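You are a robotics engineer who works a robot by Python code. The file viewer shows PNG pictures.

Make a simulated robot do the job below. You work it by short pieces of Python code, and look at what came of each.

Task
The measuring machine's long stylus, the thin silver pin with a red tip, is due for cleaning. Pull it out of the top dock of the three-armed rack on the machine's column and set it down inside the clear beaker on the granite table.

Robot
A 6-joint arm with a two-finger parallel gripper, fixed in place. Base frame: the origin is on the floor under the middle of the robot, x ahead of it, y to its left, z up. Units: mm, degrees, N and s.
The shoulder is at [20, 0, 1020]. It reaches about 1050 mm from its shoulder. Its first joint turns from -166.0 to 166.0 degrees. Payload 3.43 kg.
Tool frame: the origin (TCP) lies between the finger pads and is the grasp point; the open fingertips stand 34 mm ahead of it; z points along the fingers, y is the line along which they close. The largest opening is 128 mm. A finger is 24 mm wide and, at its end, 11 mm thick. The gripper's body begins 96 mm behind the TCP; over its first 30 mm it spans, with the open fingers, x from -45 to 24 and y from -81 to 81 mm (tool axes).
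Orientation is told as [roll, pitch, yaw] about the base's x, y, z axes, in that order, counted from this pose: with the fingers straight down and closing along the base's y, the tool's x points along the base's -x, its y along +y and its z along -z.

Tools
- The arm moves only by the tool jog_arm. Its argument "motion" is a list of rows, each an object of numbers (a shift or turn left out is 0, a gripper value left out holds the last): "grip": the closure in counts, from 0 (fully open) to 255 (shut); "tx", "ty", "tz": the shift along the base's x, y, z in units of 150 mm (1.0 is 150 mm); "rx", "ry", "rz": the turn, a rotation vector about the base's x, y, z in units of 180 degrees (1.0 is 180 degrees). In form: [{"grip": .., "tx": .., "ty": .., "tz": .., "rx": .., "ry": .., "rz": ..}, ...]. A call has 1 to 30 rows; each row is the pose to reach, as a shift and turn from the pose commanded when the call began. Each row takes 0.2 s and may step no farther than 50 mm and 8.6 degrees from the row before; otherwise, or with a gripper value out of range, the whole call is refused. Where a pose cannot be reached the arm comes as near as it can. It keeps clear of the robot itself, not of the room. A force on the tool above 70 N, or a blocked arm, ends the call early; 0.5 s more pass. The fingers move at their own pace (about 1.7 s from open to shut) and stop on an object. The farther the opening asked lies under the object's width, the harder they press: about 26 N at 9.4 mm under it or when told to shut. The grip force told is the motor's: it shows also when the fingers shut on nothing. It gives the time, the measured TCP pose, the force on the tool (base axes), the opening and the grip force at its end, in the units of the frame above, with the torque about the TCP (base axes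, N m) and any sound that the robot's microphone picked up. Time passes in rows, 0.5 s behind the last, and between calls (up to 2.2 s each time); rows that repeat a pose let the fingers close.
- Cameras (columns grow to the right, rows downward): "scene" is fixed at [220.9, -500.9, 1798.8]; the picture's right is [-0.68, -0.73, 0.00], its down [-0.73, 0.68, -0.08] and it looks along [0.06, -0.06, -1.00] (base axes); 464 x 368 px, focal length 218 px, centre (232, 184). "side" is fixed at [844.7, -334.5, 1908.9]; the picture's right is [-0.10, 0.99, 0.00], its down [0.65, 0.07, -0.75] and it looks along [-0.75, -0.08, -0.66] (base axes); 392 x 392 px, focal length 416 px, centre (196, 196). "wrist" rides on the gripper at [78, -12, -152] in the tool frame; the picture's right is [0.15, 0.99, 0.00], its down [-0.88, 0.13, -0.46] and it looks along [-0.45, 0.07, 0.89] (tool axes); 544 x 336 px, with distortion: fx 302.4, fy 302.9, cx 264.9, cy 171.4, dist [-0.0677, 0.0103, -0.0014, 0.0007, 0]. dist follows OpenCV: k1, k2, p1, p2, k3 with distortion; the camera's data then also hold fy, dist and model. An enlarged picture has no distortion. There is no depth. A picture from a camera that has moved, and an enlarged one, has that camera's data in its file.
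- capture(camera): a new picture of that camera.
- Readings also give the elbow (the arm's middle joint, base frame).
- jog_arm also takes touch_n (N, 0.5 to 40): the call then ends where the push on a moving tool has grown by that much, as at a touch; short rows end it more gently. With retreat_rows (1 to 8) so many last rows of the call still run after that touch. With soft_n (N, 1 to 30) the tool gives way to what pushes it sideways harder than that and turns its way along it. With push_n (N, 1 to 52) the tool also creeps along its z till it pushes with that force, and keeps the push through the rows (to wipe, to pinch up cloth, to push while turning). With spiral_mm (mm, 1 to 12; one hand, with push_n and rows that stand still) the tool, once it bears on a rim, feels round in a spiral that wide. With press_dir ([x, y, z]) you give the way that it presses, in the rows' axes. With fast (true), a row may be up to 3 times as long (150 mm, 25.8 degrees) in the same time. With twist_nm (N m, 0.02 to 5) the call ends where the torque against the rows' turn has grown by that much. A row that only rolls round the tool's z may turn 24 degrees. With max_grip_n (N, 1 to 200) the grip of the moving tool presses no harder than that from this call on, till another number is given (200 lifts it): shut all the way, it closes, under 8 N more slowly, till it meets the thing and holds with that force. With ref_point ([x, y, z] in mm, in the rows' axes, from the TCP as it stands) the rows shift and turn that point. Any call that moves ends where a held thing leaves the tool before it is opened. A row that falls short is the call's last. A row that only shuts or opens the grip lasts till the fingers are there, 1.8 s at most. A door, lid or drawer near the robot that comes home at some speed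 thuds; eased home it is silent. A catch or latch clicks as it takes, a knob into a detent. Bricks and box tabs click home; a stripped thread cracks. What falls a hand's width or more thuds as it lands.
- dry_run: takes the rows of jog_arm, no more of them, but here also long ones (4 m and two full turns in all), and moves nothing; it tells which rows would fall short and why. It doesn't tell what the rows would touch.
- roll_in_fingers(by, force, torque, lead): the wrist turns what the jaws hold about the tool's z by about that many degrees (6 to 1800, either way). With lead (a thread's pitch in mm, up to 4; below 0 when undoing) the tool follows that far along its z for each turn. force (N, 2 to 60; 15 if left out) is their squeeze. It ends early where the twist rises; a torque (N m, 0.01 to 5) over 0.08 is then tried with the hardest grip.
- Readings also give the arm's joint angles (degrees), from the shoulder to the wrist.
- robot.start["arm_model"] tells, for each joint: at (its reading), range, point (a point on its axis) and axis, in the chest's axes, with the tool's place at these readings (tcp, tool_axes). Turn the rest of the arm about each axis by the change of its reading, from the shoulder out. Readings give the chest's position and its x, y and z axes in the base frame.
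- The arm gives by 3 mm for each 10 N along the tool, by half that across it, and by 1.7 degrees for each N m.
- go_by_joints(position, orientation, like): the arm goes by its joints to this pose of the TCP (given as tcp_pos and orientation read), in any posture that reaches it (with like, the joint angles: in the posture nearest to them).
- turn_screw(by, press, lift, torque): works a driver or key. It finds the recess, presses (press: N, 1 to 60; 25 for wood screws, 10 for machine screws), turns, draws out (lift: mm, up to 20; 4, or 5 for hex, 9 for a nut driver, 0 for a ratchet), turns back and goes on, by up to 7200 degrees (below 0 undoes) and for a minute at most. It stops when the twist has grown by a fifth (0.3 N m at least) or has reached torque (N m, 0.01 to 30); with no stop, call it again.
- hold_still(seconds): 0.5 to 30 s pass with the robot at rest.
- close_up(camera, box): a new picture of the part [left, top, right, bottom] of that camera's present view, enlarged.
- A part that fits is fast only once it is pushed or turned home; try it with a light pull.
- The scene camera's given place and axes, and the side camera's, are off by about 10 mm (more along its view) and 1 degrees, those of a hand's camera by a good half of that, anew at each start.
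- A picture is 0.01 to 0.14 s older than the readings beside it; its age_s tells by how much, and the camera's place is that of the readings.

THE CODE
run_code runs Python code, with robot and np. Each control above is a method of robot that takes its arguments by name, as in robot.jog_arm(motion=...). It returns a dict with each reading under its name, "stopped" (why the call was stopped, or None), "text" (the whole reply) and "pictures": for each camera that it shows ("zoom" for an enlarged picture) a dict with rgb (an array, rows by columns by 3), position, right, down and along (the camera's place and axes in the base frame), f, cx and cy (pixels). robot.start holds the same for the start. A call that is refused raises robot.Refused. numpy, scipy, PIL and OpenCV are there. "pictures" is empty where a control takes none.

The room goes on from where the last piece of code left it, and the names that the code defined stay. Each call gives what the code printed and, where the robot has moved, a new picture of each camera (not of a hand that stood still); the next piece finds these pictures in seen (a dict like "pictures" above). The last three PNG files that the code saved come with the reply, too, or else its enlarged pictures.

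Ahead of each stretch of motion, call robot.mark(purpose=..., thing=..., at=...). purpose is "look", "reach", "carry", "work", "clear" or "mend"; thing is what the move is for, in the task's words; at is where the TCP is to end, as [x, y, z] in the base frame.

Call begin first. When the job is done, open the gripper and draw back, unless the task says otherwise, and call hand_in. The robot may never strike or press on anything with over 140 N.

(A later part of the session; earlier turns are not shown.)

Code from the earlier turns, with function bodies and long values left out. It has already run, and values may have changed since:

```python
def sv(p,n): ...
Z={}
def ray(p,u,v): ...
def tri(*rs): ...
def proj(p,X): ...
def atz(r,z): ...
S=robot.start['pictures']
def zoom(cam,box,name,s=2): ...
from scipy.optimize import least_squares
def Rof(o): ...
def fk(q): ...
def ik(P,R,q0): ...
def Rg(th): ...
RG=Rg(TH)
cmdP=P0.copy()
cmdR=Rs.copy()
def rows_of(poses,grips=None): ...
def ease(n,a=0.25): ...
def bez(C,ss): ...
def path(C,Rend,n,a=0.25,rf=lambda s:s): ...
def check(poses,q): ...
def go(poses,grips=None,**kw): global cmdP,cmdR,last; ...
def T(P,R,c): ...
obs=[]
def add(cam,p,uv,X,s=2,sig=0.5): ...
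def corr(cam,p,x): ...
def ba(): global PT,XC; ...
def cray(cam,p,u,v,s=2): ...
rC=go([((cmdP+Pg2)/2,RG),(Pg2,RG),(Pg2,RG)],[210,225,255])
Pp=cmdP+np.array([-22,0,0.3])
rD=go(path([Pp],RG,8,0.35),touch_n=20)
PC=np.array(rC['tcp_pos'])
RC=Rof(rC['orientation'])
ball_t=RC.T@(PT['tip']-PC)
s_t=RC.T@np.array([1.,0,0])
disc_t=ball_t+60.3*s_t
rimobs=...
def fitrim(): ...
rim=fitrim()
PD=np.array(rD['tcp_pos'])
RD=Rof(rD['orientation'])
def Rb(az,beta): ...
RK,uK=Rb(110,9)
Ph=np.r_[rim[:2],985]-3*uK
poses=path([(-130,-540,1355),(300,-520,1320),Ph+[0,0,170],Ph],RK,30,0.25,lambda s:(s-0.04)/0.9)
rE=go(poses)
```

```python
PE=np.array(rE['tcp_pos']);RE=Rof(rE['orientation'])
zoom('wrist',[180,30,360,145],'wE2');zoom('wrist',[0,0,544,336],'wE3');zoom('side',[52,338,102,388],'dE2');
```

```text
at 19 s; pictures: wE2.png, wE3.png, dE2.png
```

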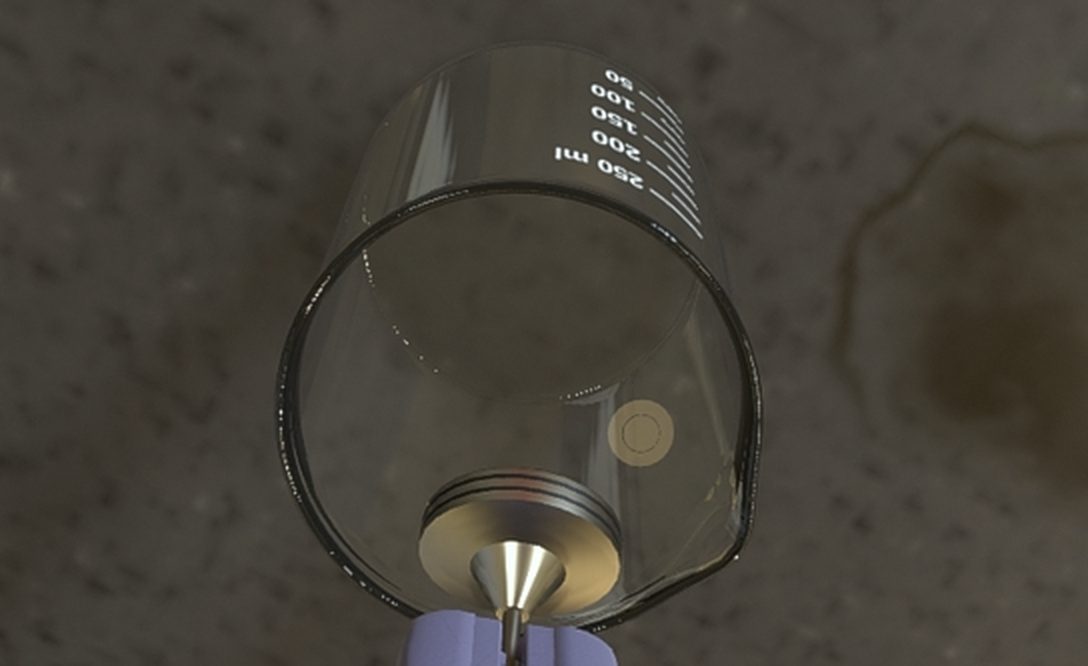

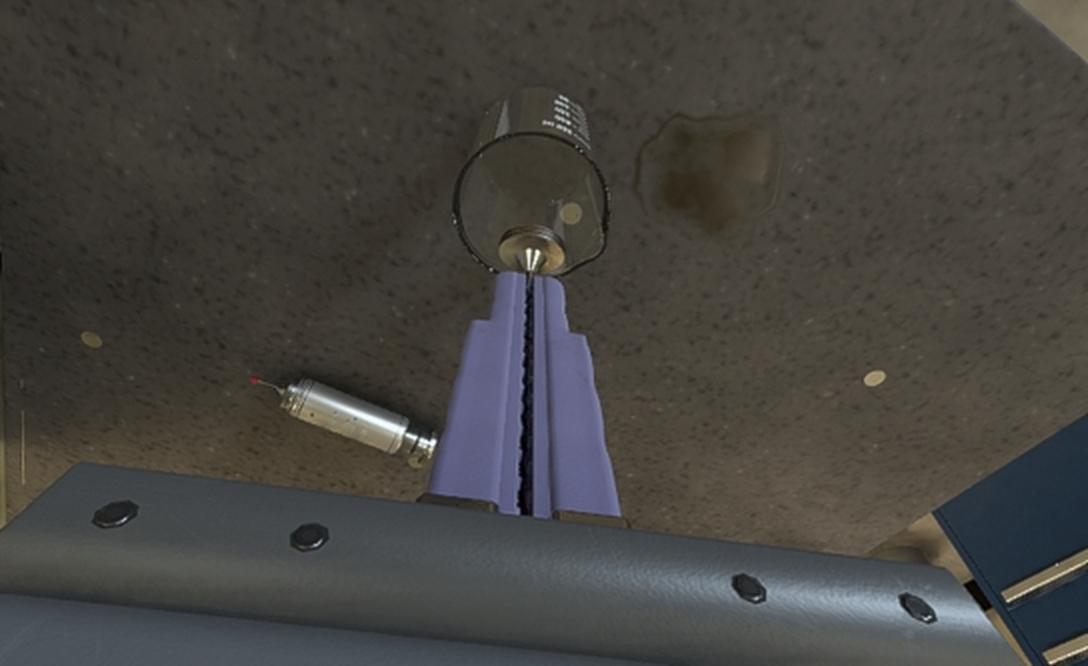

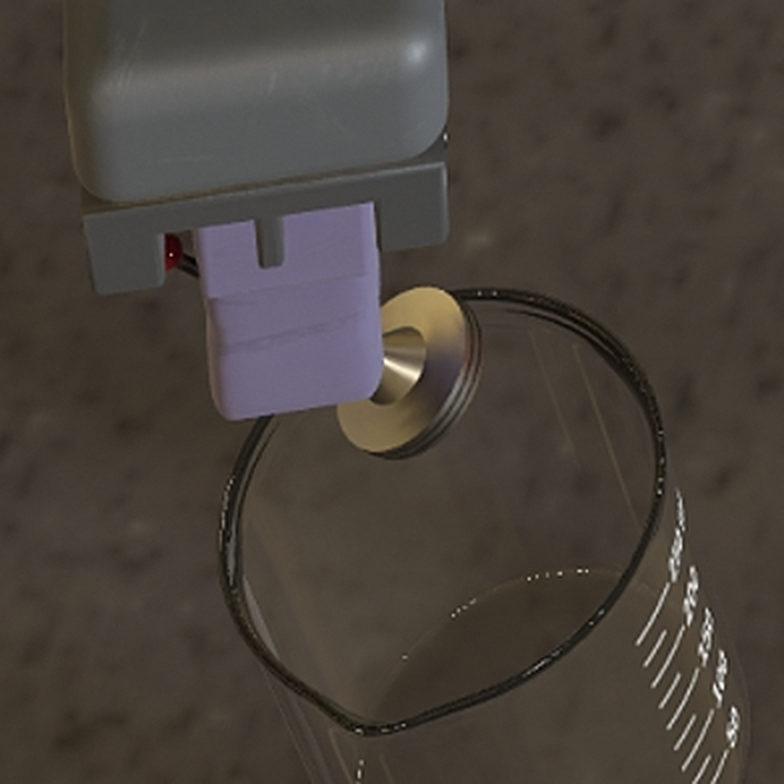

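```python
add('wrist',Z['wE2'],(641,433),'ins3');add('scene',Z[3],(413,242),'ins3')
add('wrist',Z['wE2'],(737,555),'spout',sig=1.5)
add('wrist',Z['wE3'],(92,340),'ins2',sig=1.5)
add('wrist',Z['wE3'],(875,378),'ins4',sig=1.5);add('scene',S['scene'],(604,304),'ins4',3,2)
add('side',Z['dE2'],(403,370),T(PE,RE,ball_t+55.3*s_t),sig=1);add('wrist',Z['wE2'],(520,555),T(PE,RE,ball_t+55.3*s_t),sig=1)
ba()
rimobs+=[('wrist',Z['wE2'],uv) for uv in [(520,187),(420,204),(350,250),(300,322),(283,420),(305,515),(350,572),(400,607),(600,202),(680,248),(735,320),(756,400)]]
rim=fitrim()
print('centre from tcp: u',(rim[:2]-PE[:2])@uK[:2],'y',(rim[:2]-PE[:2])@RK[:2,1])
for uv in [(535,41),(366,255),(405,345),(436,371),(565,398),(598,387)]:
    print(np.linalg.norm(atz(cray('wrist',Z['wE2'],*uv),803)[:2]-rim[:2]))
print(proj(corr('side',Z['dE2'],XC),T(PE,RE,ball_t))*2)
```

```text
[[ 2.9  2.   6.1 -0.  -0.9  0.2]
 [-0.  -1.5 -0.5  0.1  0.   0.6]
 [ 2.6 -4.8 -4.  -0.4 -0.3 -0.6]] rms 0.8290464180630978 3.740264235631611
base +x+y [  10.8 -772.6 1316.1] [0.9 0.7 1.1]
base +x-y [  11.4 -813.8 1316.6] [0.9 0.8 1.1]
cheekA +x+y [ -14.6 -772.7 1351.3] [0.4 0.4 0.4]
cheekA +x-y [ -14.  -779.7 1351.4] [1.  0.7 1.1]
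cheekA -x+y [ -26.  -772.6 1351.2] [0.4 0.4 0.3]
cheekB +x+y [ -14.1 -807.5 1351.5] [1.  0.8 1.1]
cheekB +x-y [ -14.4 -814.2 1351.4] [1.  0.8 1.1]
cheekB -x+y [ -26.1 -807.3 1351.3] [0.4 0.4 0.3]
cheekB -x-y [ -26.3 -814.3 1351.2] [0.4 0.4 0.3]
green [-180.7 -351.9  779.2] [4.2 1.8 6.8]
hub [ -29.9 -793.5 1336.6] [0.4 0.5 0.4]
ins1 [ 147.8 -705.6  799.7] [2.3 2.1 5.6]
ins2 [ 147.6 -968.2  802. ] [1.8 2.8 3.6]
ins3 [ 407.2 -705.3  804.2] [1.8 2.2 6.8]
ins4 [ 673.2 -707.4  799. ] [4.3 1.9 5.2]
knob [  31.2 -351.9  794.1] [2.9 1.7 5.9]
rim [ 370.3 -682.   891.5] [1.3 1.4 3.5]
screw [  -2.6 -793.2 1317.9] [0.9 0.7 1.1]
spout [ 408.  -682.6  892.6] [1.  1.2 2.7]
tip [ -76.8 -793.3 1336.8] [0.3 0.4 0.3]
rim [ 369.7 -682.   892.    34.8] [ 0.2  0.1 -0.2 -0.9 -0.8 -0.  -0.8 -0.5  0.1  0.1  0.1 -0.1  0.1 -0.1
  0.7  0.2  0.5 -0.3 -0.7  0.4  0.3  0.6  0.6  0.3  0.   0.7  0.4  0.1
  0.  -0.1 -0.4 -0.7]
centre from tcp: u 4.886196883929911 y -2.4060689327371545
34.25072411228205
32.48233593142595
33.225619756585345
32.946015112884936
32.253500885830306
31.831257210185427
[160.3 248.8]
at 19 s; pictures: none, as the robot has not moved
```

```python
tgt=np.r_[rim[:2],0]-3*uK
off=cmdP-PE
Pl=np.r_[tgt[:2]+off[:2]*0.6,877]
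robot.mark(purpose='carry',thing='long stylus, into the clear beaker',at=[float(Pl[0]),float(Pl[1]),862.0])
rF=go(path([np.r_[Pl[:2],965],np.r_[Pl[:2],940],Pl],RK,12,0.4))
zoom('wrist',[170,70,370,260],'wF');zoom('side',[45,330,115,392],'dF');
```

```text
time: 21.5
tcp_pos: [369.8, -684.8, 878.5]
orientation: [0.0, -8.9, -70.0]
contact_force: [0.3, -1.8, 0.7]
torque: [-0.03, 0.04, -0.01]
opening: 1.3
gripper_force: 26.4
joint angles: [62.5, 52.4, 0.0, 58.3, -1.3, 60.5, 8.1]
elbow: [179.7, -302.2, 1232.3]
joints allow a turn about the tool's z of: [160.0, -180.0]
chest position: [0.7, 0.8, 1018.4]
chest axes: [[1.0, 0.0, -0.0003], [0.0, 1.0, 0.0001], [0.0003, -0.0001, 1.0]]
at 22 s; pictures: scene, wrist, side, wF.png, dF.png
```

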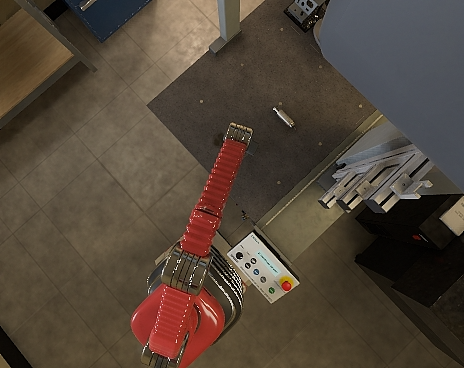

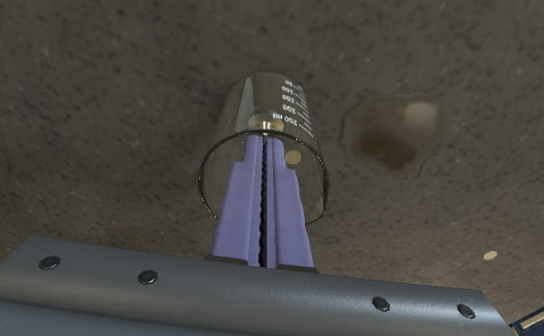

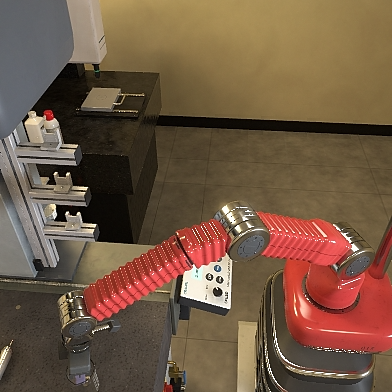

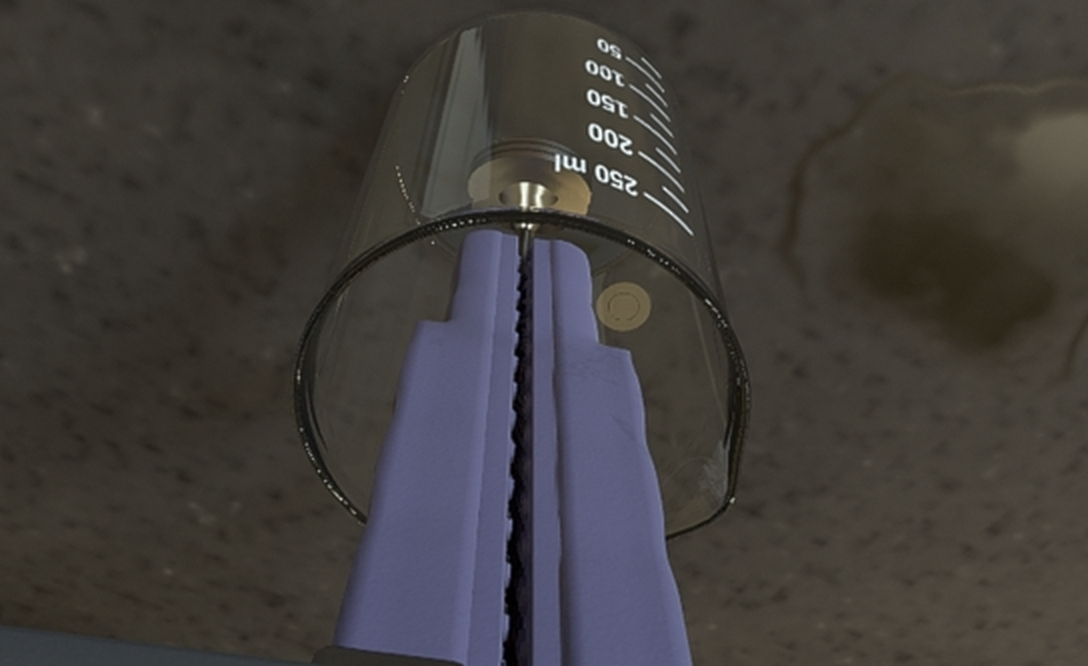

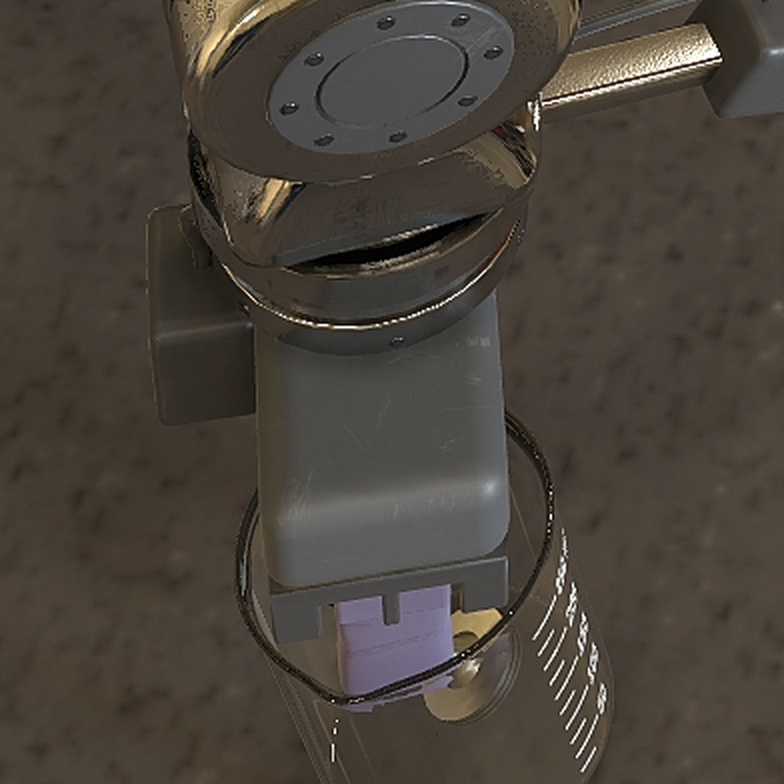

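```python
print('insert',tri(cray('wrist',Z['wF'],623,306),cray('wrist',Z['wE2'],641,433),cray('scene',Z[3],413,242)))
robot.mark(purpose='carry',thing='long stylus, onto the beaker floor',at=[float(Pl[0]),float(Pl[1]),862.0])
zs=[874.5,871.5,869,867]+list(np.arange(865.8,855,-1.2))
rG=go([(np.r_[Pl[0]+0.5,Pl[1],z],RK) for z in zs],touch_n=2)
zoom('wrist',[190,70,350,200],'wG');zoom('side',[45,330,115,392],'dG');
```

```text
insert (array([ 409.2, -707.9,  794.4]), [0.5, 1.1, 0.8])
time: 24.3
tcp_pos: [370.4, -684.6, 862.7]
orientation: [-0.1, -8.9, -70.0]
contact_force: [-0.1, 0.0, 0.6]
torque: [-0.02, 0.01, 0.0]
opening: 1.3
gripper_force: 26.0
joint angles: [62.5, 53.3, 0.0, 58.8, -1.4, 59.1, 8.1]
elbow: [180.4, -306.1, 1226.6]
joints allow a turn about the tool's z of: [160.0, -180.0]
chest position: [0.6, 0.9, 1018.4]
chest axes: [[1.0, 0.0, -0.0002], [0.0, 1.0, 0.0], [0.0002, 0.0, 1.0]]
stopped in row 11: the force on the tool changed by as much as was asked; the commanded pose now lies on the row's line, as far along as the tool got
at 24 s; pictures: scene, wrist, side, wG.png, dG.png
```

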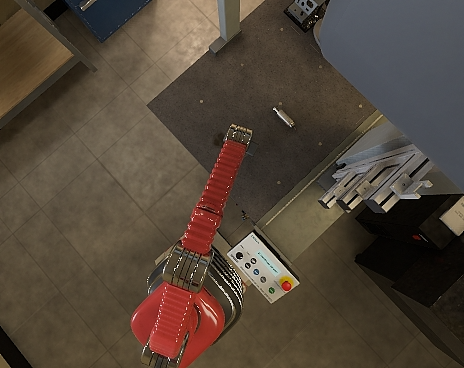

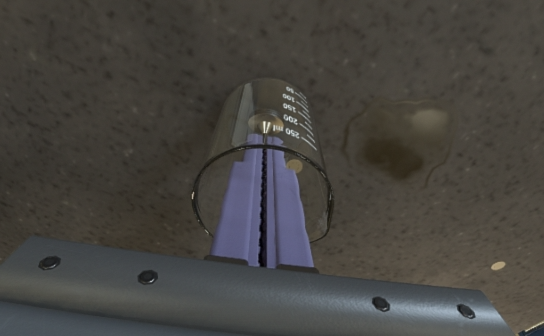

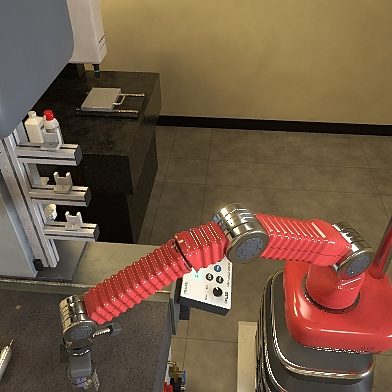

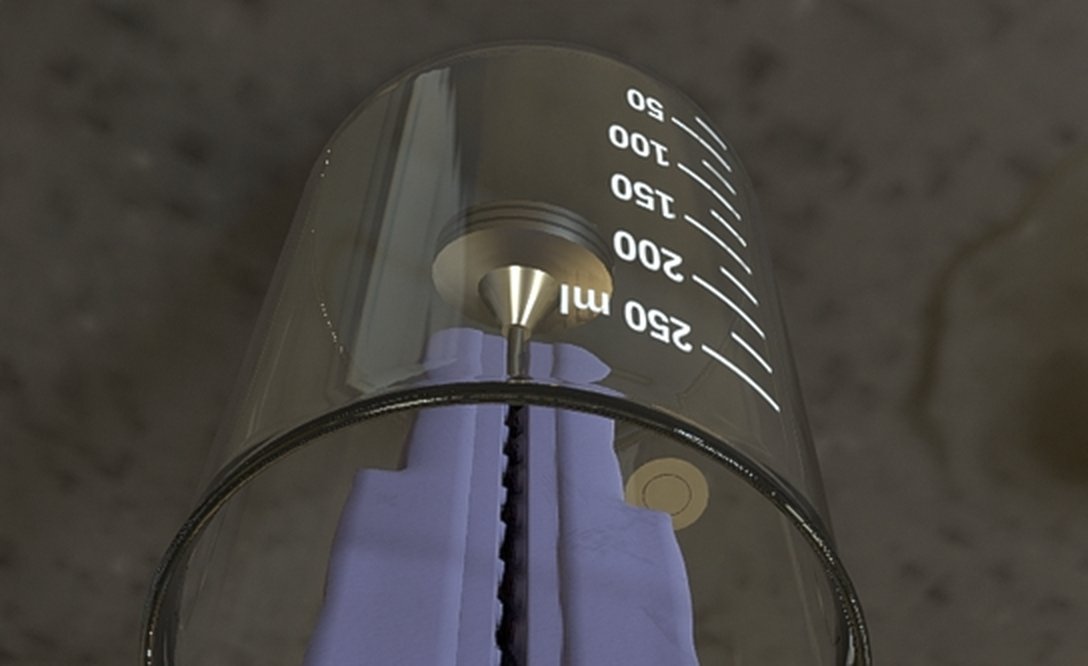

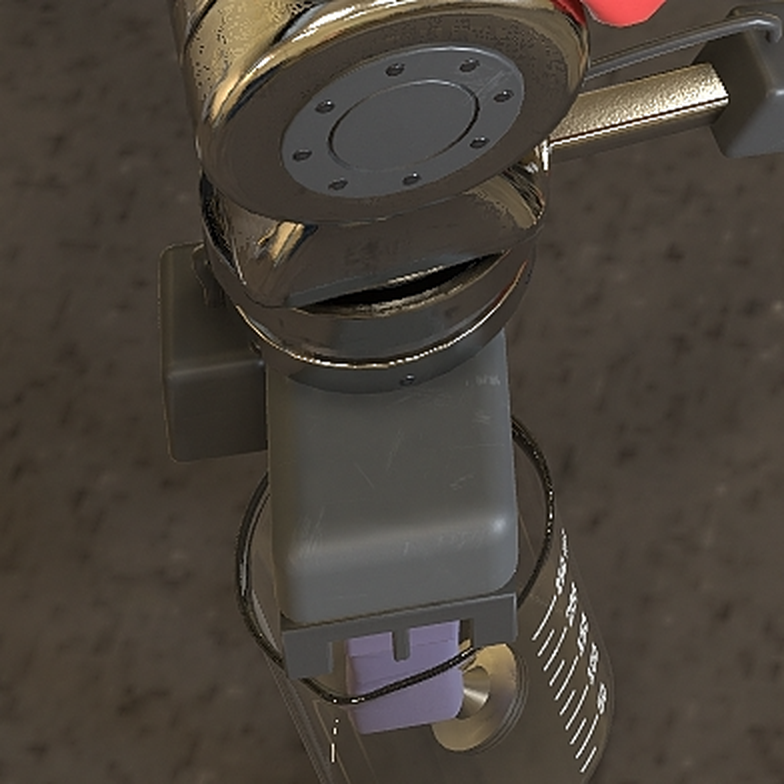

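```python
import cv2
def blob(p,uv,r):
    im=p['rgb'].astype(float).mean(2);u,v=int(uv[0]),int(uv[1]);w=im[v-r:v+r,u-r:u+r]
    bg=np.median(np.r_[w[0],w[-1],w[:,0],w[:,-1]]);m=w>(bg+w.max())/2
    ys,xs=np.nonzero(m);return np.array([u-r+xs.mean()+.5,v-r+ys.mean()+.5])
p=zoom('wrist',[0,0,544,336],'wG3')
for k in ['ins4','ins2','ins1']:
    uv=proj(corr('wrist',p,XC),PT[k]);print(k,uv)
uv=blob(p,proj(corr('wrist',p,XC),PT['ins4']),13);print(uv)
obs[:]=[o for o in obs if not(isinstance(o[3],str) and o[3] in('ins4','ins1'))]
add('wrist',p,uv,'ins4',1);add('wrist',Z['wE3'],blob(Z['wE3'],(437,189),10),'ins4',1)
ps=robot.close_up(camera='scene',box=[180,85,225,120])['pictures']['zoom'];add('scene',ps,blob(ps,proj(corr('scene',ps,XC),PT['ins4']),35),'ins4',1)
ps=robot.close_up(camera='scene',box=[258,165,303,200])['pictures']['zoom'];add('scene',ps,blob(ps,proj(corr('scene',ps,XC),PT['ins1']),35),'ins1',1)
add('side',Z['dE'],blob(Z['dE'],(260,59),18),'ins1',1)
add('wrist',Z['wF'],(623,306),'ins3');add('wrist',Z['wG'],(666,494),'ins3')
for k,a,b,c,d in [('m250',(650,190),(644,195),(703,346),None),('m50',(640,92),(627,57),(672,118),None)]:
    add('wrist',Z['wE2'],a,k);add('wrist',Z['wF'],b,k);add('wrist',Z['wG'],c,k)
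ba();rim=fitrim()
PG=np.array(rG['tcp_pos']);RGm=Rof(rG['orientation'])
print('lowest disc point',T(PG,RGm,disc_t+12.5*np.array([-s_t[2],0,s_t[0]])))
```

```text
ins4 [490.7 261.2]
ins2 [-25.7 236.5]
ins1 [-53.6   0.4]
[490.1 260.3]
[[ 2.6  2.8  5.9  0.1 -0.9  0.2]
 [ 1.2 -2.1 -0.3  0.1 -0.   0.7]
 [ 2.3 -4.2 -3.8 -0.2 -0.2 -0.5]] rms 0.829399740237825 3.9030834116375623
base +x+y [  10.9 -772.5 1316.2] [0.9 0.7 1.1]
base +x-y [  11.4 -813.8 1316.8] [0.9 0.8 1.1]
cheekA +x+y [ -14.5 -772.6 1351.4] [0.4 0.4 0.3]
cheekA +x-y [ -14.  -779.6 1351.5] [0.9 0.7 1.1]
cheekA -x+y [ -26.  -772.5 1351.3] [0.4 0.4 0.3]
cheekB +x+y [ -14.1 -807.5 1351.6] [0.9 0.8 1.1]
cheekB +x-y [ -14.4 -814.2 1351.5] [0.9 0.8 1.1]
cheekB -x+y [ -26.  -807.2 1351.5] [0.4 0.4 0.3]
cheekB -x-y [ -26.2 -814.2 1351.4] [0.4 0.4 0.3]
green [-179.7 -352.6  779.6] [4.1 1.8 6.7]
hub [ -29.8 -793.4 1336.7] [0.4 0.5 0.4]
ins1 [ 148. -707.  799.] [0.8 0.9 2. ]
ins2 [ 147.1 -969.6  799.7] [1.8 2.7 3.4]
ins3 [ 410.2 -708.8  792.2] [0.8 1.  2.1]
ins4 [ 674.9 -708.3  797.2] [1.3 0.8 1.5]
knob [  31.9 -352.4  794.5] [2.8 1.6 5.8]
m250 [ 372.7 -648.4  868. ] [0.8 1.  2.7]
m50 [ 373.6 -649.5  804. ] [1.  1.3 4.5]
rim [ 370.9 -682.2  892.2] [1.2 1.4 3.5]
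screw [  -2.6 -793.2 1318.1] [0.9 0.7 1.1]
spout [ 408.4 -682.8  892.7] [0.9 1.2 2.6]
tip [ -76.7 -793.3 1336.9] [0.3 0.4 0.3]
rim [ 370.1 -682.2  892.1   34.8] [ 0.7  0.4  0.  -0.9 -1.  -0.4 -1.2 -0.9 -0.2  0.1  0.2 -0.   0.1 -0.2
  0.5  0.   0.4 -0.3 -0.6  0.6  0.7  1.1  0.9  0.6  0.1  0.4  0.  -0.4
  0.4  0.1 -0.3 -0.7]
lowest disc point [ 370.3 -685.7  803.8]
at 24 s; pictures: wG3.png
```

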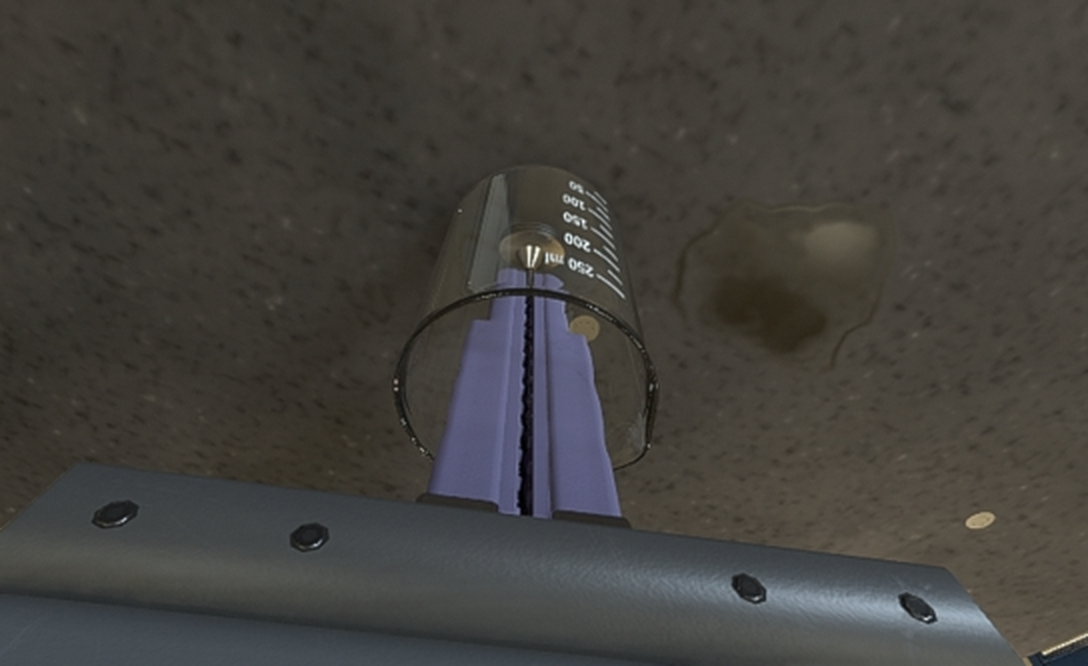

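```python
robot.mark(purpose='clear',thing='long stylus in the clear beaker',at=[float(x) for x in PG])
rH=go([(cmdP,cmdR)]*2,[228,228])
zoom('wrist',[190,80,350,230],'wH');zoom('side',[55,345,105,392],'dH');
```

```text
time: 25.0
tcp_pos: [370.7, -684.7, 862.5]
orientation: [-0.1, -8.9, -70.0]
contact_force: [0.8, 0.7, -0.1]
mean force: [0.08, -0.1, 0.31]
torque: [0.01, 0.02, 0.02]
opening: 13.5
gripper_force: 0.2
joint angles: [62.5, 53.4, 0.0, 58.7, -1.4, 59.1, 8.1]
elbow: [180.4, -306.1, 1226.6]
joints allow a turn about the tool's z of: [160.0, -180.0]
chest position: [0.7, 0.8, 1018.4]
chest axes: [[1.0, 0.0, -0.0003], [0.0, 1.0, 0.0001], [0.0003, -0.0001, 1.0]]
at 25 s; pictures: scene, wrist, side, wH.png, dH.png
```

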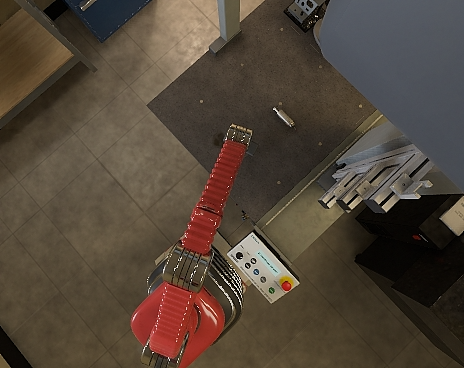

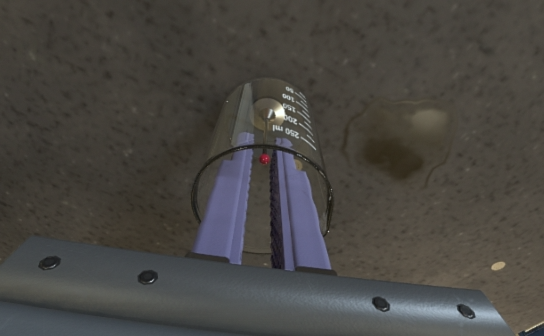

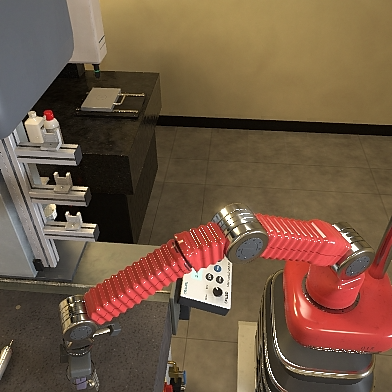

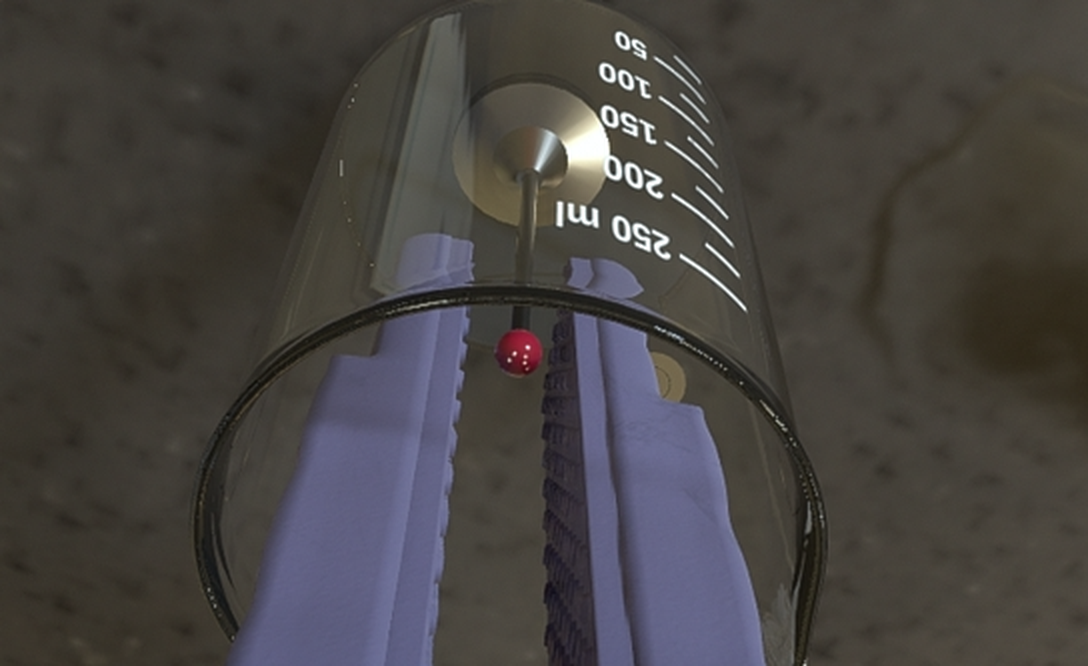

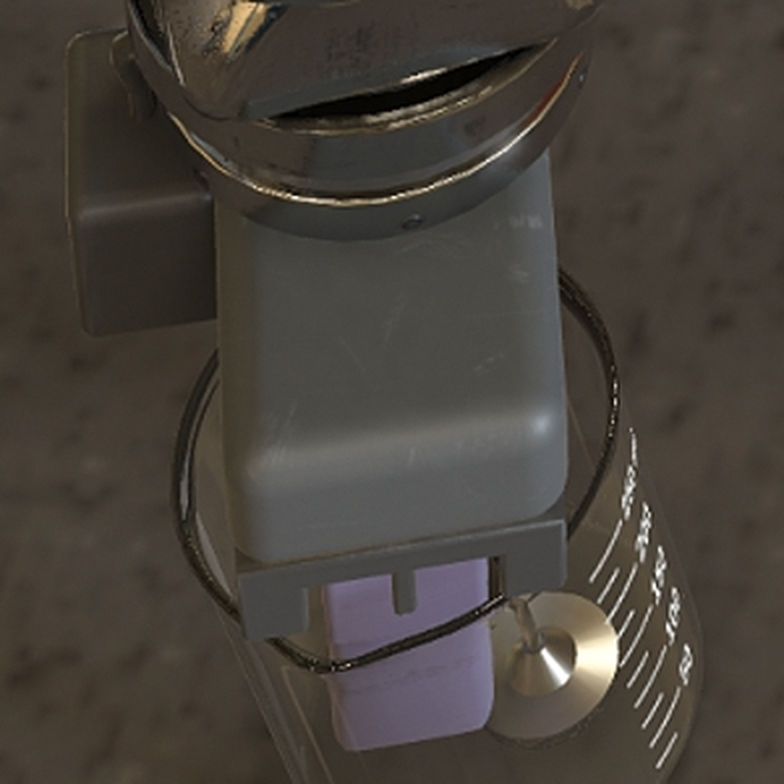

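```python
Pe=cmdP+np.array([-10,30,190.])
poses=path([cmdP+[0,0,100],cmdP+[0,0,150],Pe],cmdR,14,0.4)
gr=[228 if p[2]<975 else 0 for p,_ in poses]
print([(p.round(0).tolist(),g) for (p,_),g in zip(poses,gr)])
robot.mark(purpose='clear',thing='clear beaker',at=[float(x) for x in Pe])
rI=go(poses,gr)
zoom('wrist',[190,20,350,140],'wI');zoom('side',[45,335,115,392],'dI');
```

```text
[([370.0, -685.0, 865.0], 228), ([370.0, -685.0, 871.0], 228), ([370.0, -685.0, 881.0], 228), ([370.0, -685.0, 896.0], 228), ([370.0, -684.0, 915.0], 228), ([370.0, -684.0, 938.0], 228), ([370.0, -683.0, 961.0], 228), ([369.0, -680.0, 984.0], 0), ([368.0, -676.0, 1006.0], 0), ([366.0, -670.0, 1024.0], 0), ([364.0, -664.0, 1037.0], 0), ([362.0, -659.0, 1046.0], 0), ([361.0, -656.0, 1051.0], 0), ([360.0, -655.0, 1053.0], 0)]
time: 28.3
tcp_pos: [362.0, -654.5, 1052.4]
orientation: [-0.1, -9.5, -70.0]
contact_force: [0.4, 0.4, -0.1]
torque: [0.02, -0.01, 0.02]
opening: 127.6
gripper_force: 0.1
joint angles: [62.0, 41.4, 0.0, 53.0, -1.4, 76.3, 8.2]
elbow: [157.6, -258.8, 1293.8]
joints allow a turn about the tool's z of: [160.0, -180.0]
chest position: [0.7, 0.8, 1018.4]
chest axes: [[1.0, 0.0, -0.0002], [0.0, 1.0, 0.0001], [0.0002, -0.0001, 1.0]]
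at 28 s; pictures: scene, wrist, side, wI.png, dI.png
```

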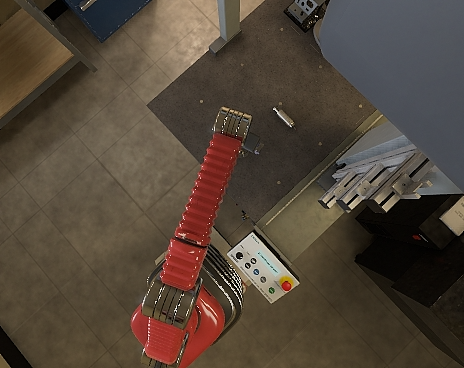

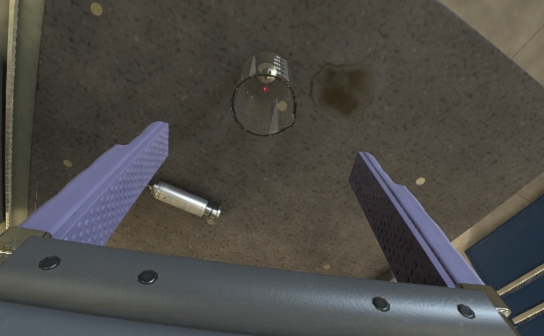

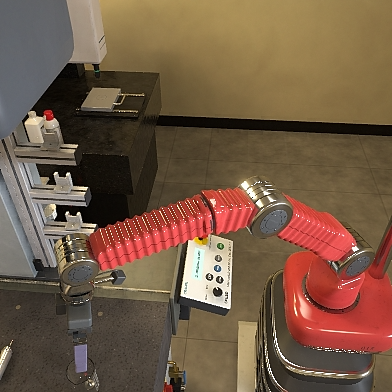

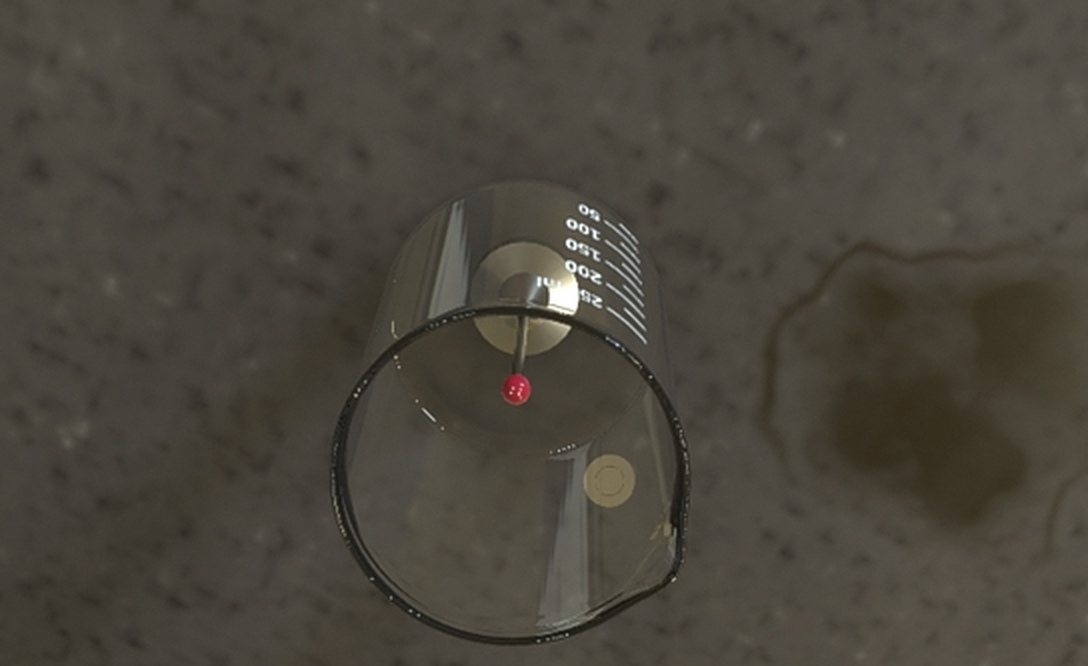

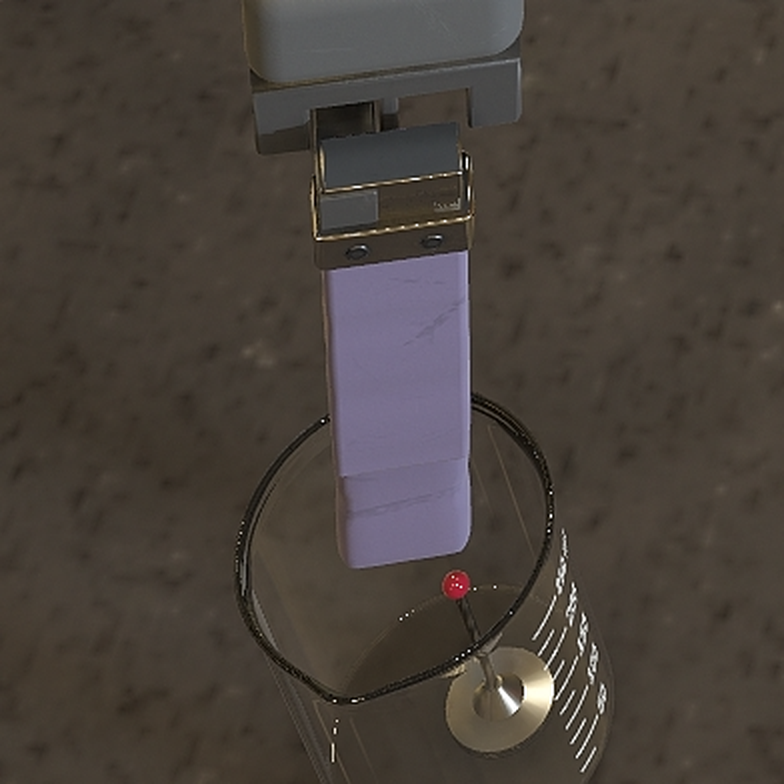

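Request:
hand_in()

```text
Handed in.
```

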